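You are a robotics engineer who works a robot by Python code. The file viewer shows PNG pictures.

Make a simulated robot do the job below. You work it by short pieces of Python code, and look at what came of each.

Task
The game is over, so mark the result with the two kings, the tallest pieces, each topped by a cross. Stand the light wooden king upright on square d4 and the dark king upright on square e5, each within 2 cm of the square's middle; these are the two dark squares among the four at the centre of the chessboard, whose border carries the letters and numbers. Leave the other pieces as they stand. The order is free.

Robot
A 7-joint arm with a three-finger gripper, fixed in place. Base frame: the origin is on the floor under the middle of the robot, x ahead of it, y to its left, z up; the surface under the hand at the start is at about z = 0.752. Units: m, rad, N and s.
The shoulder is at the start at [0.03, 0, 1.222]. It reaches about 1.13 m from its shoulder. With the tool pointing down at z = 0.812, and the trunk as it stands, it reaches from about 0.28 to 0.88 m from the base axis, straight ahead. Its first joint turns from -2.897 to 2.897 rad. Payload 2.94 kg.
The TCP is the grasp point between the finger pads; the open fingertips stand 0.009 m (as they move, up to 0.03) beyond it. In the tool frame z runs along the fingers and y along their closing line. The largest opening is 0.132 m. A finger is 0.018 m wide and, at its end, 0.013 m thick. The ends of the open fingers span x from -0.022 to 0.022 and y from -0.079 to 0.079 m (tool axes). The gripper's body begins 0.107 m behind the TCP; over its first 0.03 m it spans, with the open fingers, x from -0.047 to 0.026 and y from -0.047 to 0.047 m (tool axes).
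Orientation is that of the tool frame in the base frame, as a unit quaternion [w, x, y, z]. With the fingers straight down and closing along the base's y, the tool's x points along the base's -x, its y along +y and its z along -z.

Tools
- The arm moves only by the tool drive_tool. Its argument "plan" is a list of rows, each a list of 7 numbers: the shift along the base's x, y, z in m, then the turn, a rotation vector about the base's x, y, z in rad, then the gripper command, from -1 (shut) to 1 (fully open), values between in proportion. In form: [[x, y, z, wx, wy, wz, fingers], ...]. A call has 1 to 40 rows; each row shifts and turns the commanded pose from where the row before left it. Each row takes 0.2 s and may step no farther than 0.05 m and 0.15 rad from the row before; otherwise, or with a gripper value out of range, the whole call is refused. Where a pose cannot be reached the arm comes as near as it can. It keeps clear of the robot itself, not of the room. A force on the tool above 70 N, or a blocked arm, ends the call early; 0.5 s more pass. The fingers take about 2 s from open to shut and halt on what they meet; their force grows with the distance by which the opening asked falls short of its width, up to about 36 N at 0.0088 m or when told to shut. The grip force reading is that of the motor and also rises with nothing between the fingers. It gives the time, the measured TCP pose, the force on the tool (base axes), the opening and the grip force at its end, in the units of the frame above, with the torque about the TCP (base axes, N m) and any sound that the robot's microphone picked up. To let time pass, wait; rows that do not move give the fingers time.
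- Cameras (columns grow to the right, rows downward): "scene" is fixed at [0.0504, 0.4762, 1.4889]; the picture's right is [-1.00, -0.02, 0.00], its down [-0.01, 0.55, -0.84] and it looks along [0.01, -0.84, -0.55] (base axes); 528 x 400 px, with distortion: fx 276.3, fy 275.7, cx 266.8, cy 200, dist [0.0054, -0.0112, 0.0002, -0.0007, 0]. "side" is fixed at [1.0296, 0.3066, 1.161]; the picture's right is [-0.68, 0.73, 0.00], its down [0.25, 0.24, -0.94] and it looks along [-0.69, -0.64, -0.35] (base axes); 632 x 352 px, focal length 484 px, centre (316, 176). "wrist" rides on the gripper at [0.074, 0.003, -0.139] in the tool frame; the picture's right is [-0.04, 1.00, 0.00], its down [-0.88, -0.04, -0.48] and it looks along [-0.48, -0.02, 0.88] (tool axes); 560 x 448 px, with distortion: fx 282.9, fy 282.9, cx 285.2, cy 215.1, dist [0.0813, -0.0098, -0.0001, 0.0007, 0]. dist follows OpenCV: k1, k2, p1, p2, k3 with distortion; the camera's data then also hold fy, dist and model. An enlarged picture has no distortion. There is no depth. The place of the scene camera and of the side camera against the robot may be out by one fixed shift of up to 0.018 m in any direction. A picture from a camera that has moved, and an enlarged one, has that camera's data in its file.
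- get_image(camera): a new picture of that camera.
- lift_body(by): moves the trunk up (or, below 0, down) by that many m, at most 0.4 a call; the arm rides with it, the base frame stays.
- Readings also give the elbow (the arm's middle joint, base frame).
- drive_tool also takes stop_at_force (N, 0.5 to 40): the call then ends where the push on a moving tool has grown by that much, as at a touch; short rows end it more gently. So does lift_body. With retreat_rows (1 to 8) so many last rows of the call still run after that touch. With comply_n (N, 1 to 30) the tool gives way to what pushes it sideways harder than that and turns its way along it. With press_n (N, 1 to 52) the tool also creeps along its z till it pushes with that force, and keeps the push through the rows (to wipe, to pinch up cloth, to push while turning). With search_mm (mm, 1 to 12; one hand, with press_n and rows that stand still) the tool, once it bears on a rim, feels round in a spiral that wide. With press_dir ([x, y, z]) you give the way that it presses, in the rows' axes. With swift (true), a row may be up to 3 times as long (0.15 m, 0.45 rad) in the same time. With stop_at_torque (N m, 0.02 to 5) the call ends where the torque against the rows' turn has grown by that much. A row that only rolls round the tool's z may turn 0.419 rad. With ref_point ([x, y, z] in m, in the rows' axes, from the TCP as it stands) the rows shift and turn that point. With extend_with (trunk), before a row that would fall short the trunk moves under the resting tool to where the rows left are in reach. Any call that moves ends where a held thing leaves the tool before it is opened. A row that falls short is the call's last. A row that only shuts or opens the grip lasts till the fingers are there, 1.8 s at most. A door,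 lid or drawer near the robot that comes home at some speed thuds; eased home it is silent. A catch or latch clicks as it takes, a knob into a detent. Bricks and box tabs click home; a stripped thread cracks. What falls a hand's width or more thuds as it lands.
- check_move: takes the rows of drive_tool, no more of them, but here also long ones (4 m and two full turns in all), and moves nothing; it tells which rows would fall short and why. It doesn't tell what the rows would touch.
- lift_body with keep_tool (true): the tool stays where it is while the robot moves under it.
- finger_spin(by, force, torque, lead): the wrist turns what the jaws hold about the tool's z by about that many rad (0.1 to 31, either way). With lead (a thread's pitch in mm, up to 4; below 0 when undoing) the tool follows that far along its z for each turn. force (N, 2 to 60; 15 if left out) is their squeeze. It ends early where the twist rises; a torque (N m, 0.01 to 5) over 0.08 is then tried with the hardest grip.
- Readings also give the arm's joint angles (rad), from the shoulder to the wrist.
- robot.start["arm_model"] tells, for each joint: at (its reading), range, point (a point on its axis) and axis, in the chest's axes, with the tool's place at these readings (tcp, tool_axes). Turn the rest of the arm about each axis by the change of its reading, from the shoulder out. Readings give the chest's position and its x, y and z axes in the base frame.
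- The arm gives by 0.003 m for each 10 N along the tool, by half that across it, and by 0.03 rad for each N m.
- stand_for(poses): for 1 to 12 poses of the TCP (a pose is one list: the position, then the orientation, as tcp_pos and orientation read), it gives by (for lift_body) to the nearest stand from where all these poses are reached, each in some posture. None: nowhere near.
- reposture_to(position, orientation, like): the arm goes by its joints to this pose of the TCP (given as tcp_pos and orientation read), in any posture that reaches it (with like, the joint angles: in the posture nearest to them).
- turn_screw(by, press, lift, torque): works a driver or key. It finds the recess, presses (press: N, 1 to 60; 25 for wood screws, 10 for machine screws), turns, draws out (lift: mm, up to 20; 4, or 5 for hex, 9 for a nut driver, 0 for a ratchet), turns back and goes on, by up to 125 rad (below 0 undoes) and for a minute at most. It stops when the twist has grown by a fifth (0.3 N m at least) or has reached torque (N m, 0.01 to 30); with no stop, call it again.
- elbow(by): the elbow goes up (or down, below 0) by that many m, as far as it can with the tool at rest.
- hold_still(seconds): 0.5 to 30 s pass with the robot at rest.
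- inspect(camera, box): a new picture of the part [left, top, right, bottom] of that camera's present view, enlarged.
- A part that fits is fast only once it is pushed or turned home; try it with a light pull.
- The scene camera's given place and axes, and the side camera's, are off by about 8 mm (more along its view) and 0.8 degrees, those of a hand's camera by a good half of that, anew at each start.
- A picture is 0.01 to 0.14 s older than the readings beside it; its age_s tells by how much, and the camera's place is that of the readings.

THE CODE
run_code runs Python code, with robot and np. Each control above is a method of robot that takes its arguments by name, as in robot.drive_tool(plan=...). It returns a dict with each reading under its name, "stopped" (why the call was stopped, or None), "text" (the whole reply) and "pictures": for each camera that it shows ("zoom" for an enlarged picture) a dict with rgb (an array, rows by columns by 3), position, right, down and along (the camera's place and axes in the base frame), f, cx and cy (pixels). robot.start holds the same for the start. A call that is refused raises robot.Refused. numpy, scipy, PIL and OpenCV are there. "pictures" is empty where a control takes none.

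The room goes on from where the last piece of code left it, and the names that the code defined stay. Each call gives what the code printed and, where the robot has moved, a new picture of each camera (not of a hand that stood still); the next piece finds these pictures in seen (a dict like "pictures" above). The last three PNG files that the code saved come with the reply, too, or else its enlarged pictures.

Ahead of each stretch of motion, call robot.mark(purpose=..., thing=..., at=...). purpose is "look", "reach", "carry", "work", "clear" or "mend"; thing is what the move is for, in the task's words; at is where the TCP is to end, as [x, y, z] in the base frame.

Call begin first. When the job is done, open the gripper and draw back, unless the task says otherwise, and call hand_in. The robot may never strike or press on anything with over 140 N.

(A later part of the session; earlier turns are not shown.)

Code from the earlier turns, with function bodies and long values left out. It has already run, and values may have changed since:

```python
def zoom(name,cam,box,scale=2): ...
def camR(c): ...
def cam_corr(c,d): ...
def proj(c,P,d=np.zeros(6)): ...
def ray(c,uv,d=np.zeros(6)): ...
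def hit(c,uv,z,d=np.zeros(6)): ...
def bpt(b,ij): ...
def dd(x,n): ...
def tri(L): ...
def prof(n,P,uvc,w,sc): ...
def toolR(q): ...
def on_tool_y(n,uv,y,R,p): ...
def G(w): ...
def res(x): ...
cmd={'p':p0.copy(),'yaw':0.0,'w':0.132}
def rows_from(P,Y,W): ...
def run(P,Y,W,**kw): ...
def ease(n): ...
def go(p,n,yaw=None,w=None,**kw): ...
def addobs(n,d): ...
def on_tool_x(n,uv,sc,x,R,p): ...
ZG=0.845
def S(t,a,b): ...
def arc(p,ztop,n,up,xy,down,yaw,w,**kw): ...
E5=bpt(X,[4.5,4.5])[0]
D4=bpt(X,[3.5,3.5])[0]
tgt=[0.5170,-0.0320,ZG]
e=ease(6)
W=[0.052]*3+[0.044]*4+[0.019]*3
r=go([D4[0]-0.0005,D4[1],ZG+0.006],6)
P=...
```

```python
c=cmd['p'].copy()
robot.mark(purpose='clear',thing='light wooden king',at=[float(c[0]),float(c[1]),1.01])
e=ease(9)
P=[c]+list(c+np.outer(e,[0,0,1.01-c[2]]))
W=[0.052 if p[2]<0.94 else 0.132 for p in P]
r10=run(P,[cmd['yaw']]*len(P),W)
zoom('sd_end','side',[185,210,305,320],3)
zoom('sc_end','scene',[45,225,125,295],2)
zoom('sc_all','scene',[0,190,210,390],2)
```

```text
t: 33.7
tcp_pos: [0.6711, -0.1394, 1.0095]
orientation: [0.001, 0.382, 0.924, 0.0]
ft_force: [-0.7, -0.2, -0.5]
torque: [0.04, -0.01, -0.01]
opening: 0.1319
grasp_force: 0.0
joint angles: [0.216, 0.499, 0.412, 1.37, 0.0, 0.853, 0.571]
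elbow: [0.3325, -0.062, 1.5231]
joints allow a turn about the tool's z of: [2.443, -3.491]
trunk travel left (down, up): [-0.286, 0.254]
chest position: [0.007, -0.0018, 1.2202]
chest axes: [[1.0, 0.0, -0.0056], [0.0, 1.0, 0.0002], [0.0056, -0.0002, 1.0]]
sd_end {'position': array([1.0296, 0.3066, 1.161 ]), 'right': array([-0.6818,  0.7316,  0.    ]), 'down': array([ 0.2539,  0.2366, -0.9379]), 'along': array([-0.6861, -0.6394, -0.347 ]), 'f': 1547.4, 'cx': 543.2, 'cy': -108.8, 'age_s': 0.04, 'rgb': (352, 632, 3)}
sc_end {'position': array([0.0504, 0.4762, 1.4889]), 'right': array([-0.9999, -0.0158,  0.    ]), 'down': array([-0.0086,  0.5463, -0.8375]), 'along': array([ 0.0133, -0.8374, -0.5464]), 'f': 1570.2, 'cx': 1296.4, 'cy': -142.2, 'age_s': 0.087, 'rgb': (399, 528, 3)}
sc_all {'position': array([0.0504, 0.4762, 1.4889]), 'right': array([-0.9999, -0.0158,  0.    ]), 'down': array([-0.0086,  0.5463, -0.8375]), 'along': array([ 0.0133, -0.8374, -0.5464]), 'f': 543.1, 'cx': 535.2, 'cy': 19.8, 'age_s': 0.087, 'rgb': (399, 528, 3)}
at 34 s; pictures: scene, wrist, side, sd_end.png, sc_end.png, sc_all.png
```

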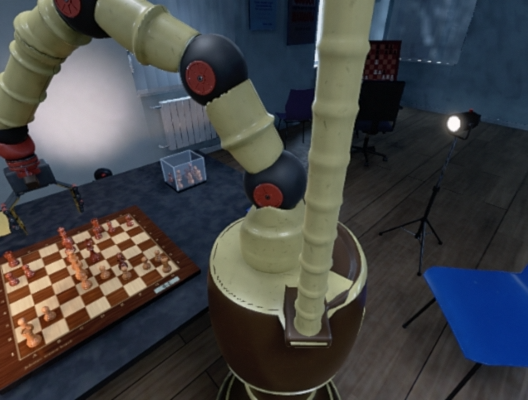

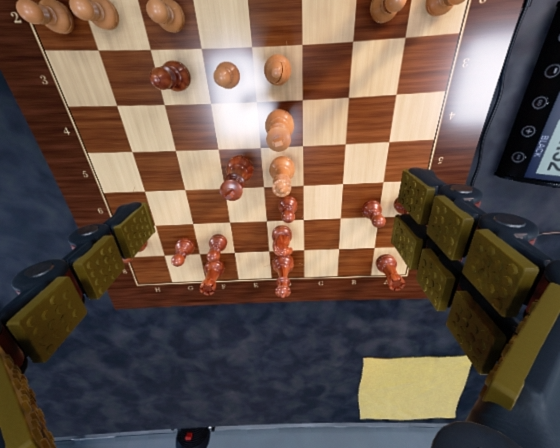

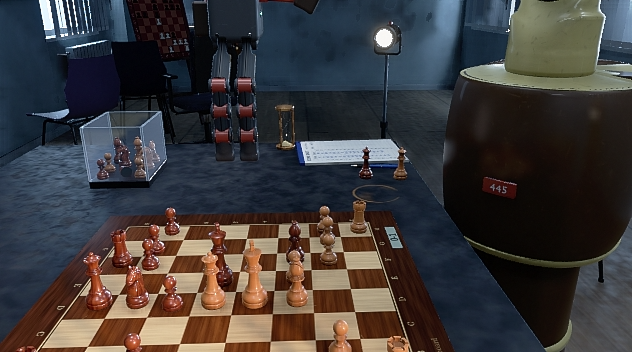

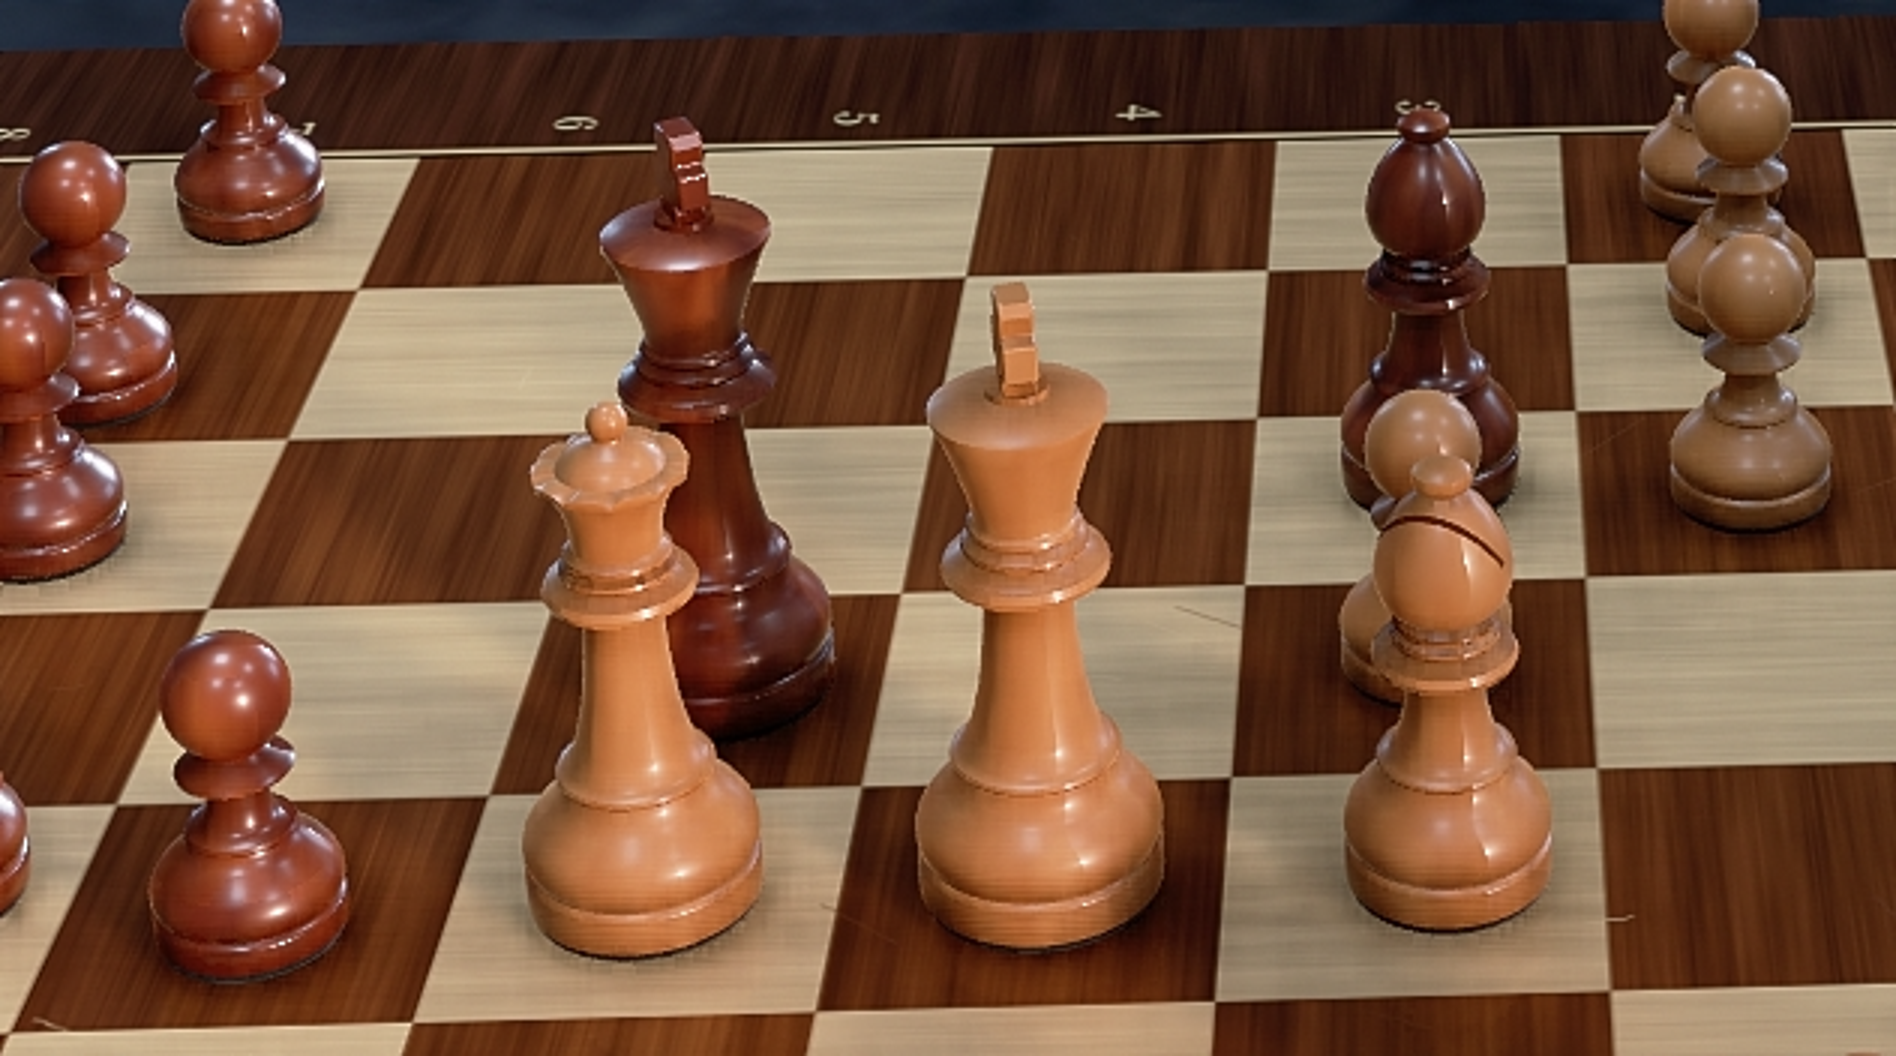

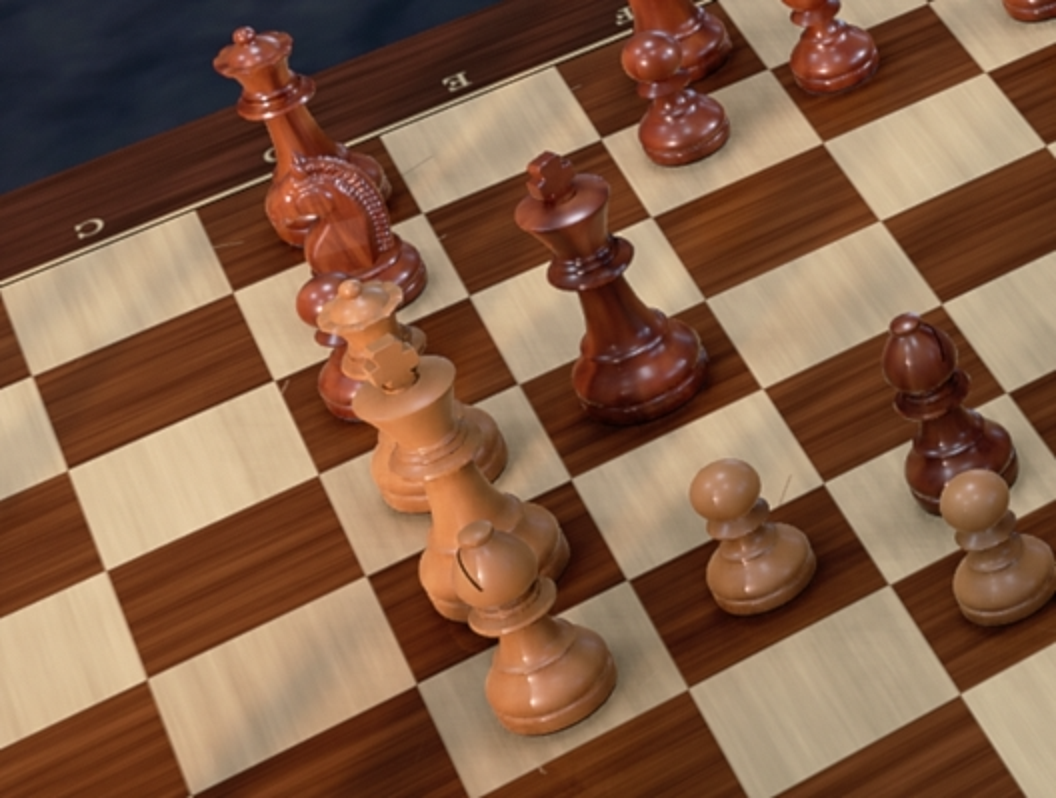

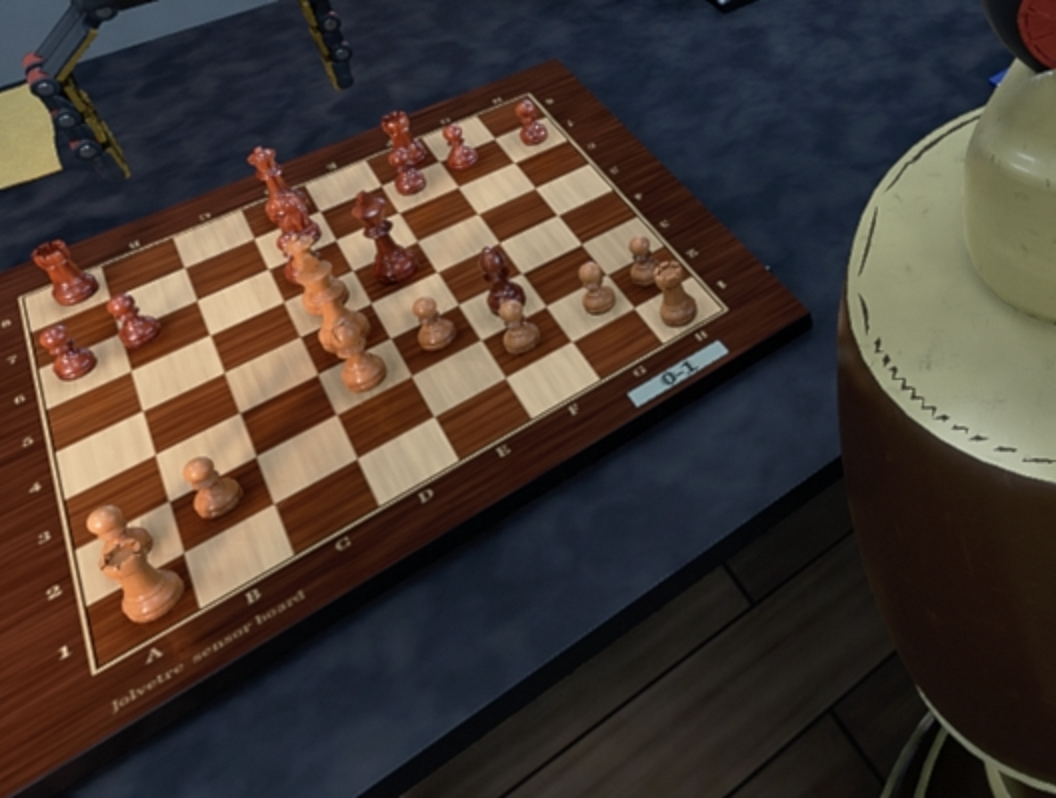

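```python
a=tri([('sd_end',(1018,405),3),('sc_end',(403,388),2)]);b=tri([('sd_end',(685,233),3),('sc_end',(562,204),2)])
print('light-d4',a[0]-D4,a[1]);print('dark-e5',b[0]-E5,b[1])
```

```text
light-d4 [-0.002   0.0002  0.0774] [0. 0.]
dark-e5 [-0.0029  0.0008  0.0771] [0.0003 0.0003]
at 34 s; pictures: none, as the robot has not moved
```

Request:
hand_in()

```text
Handed in.
```

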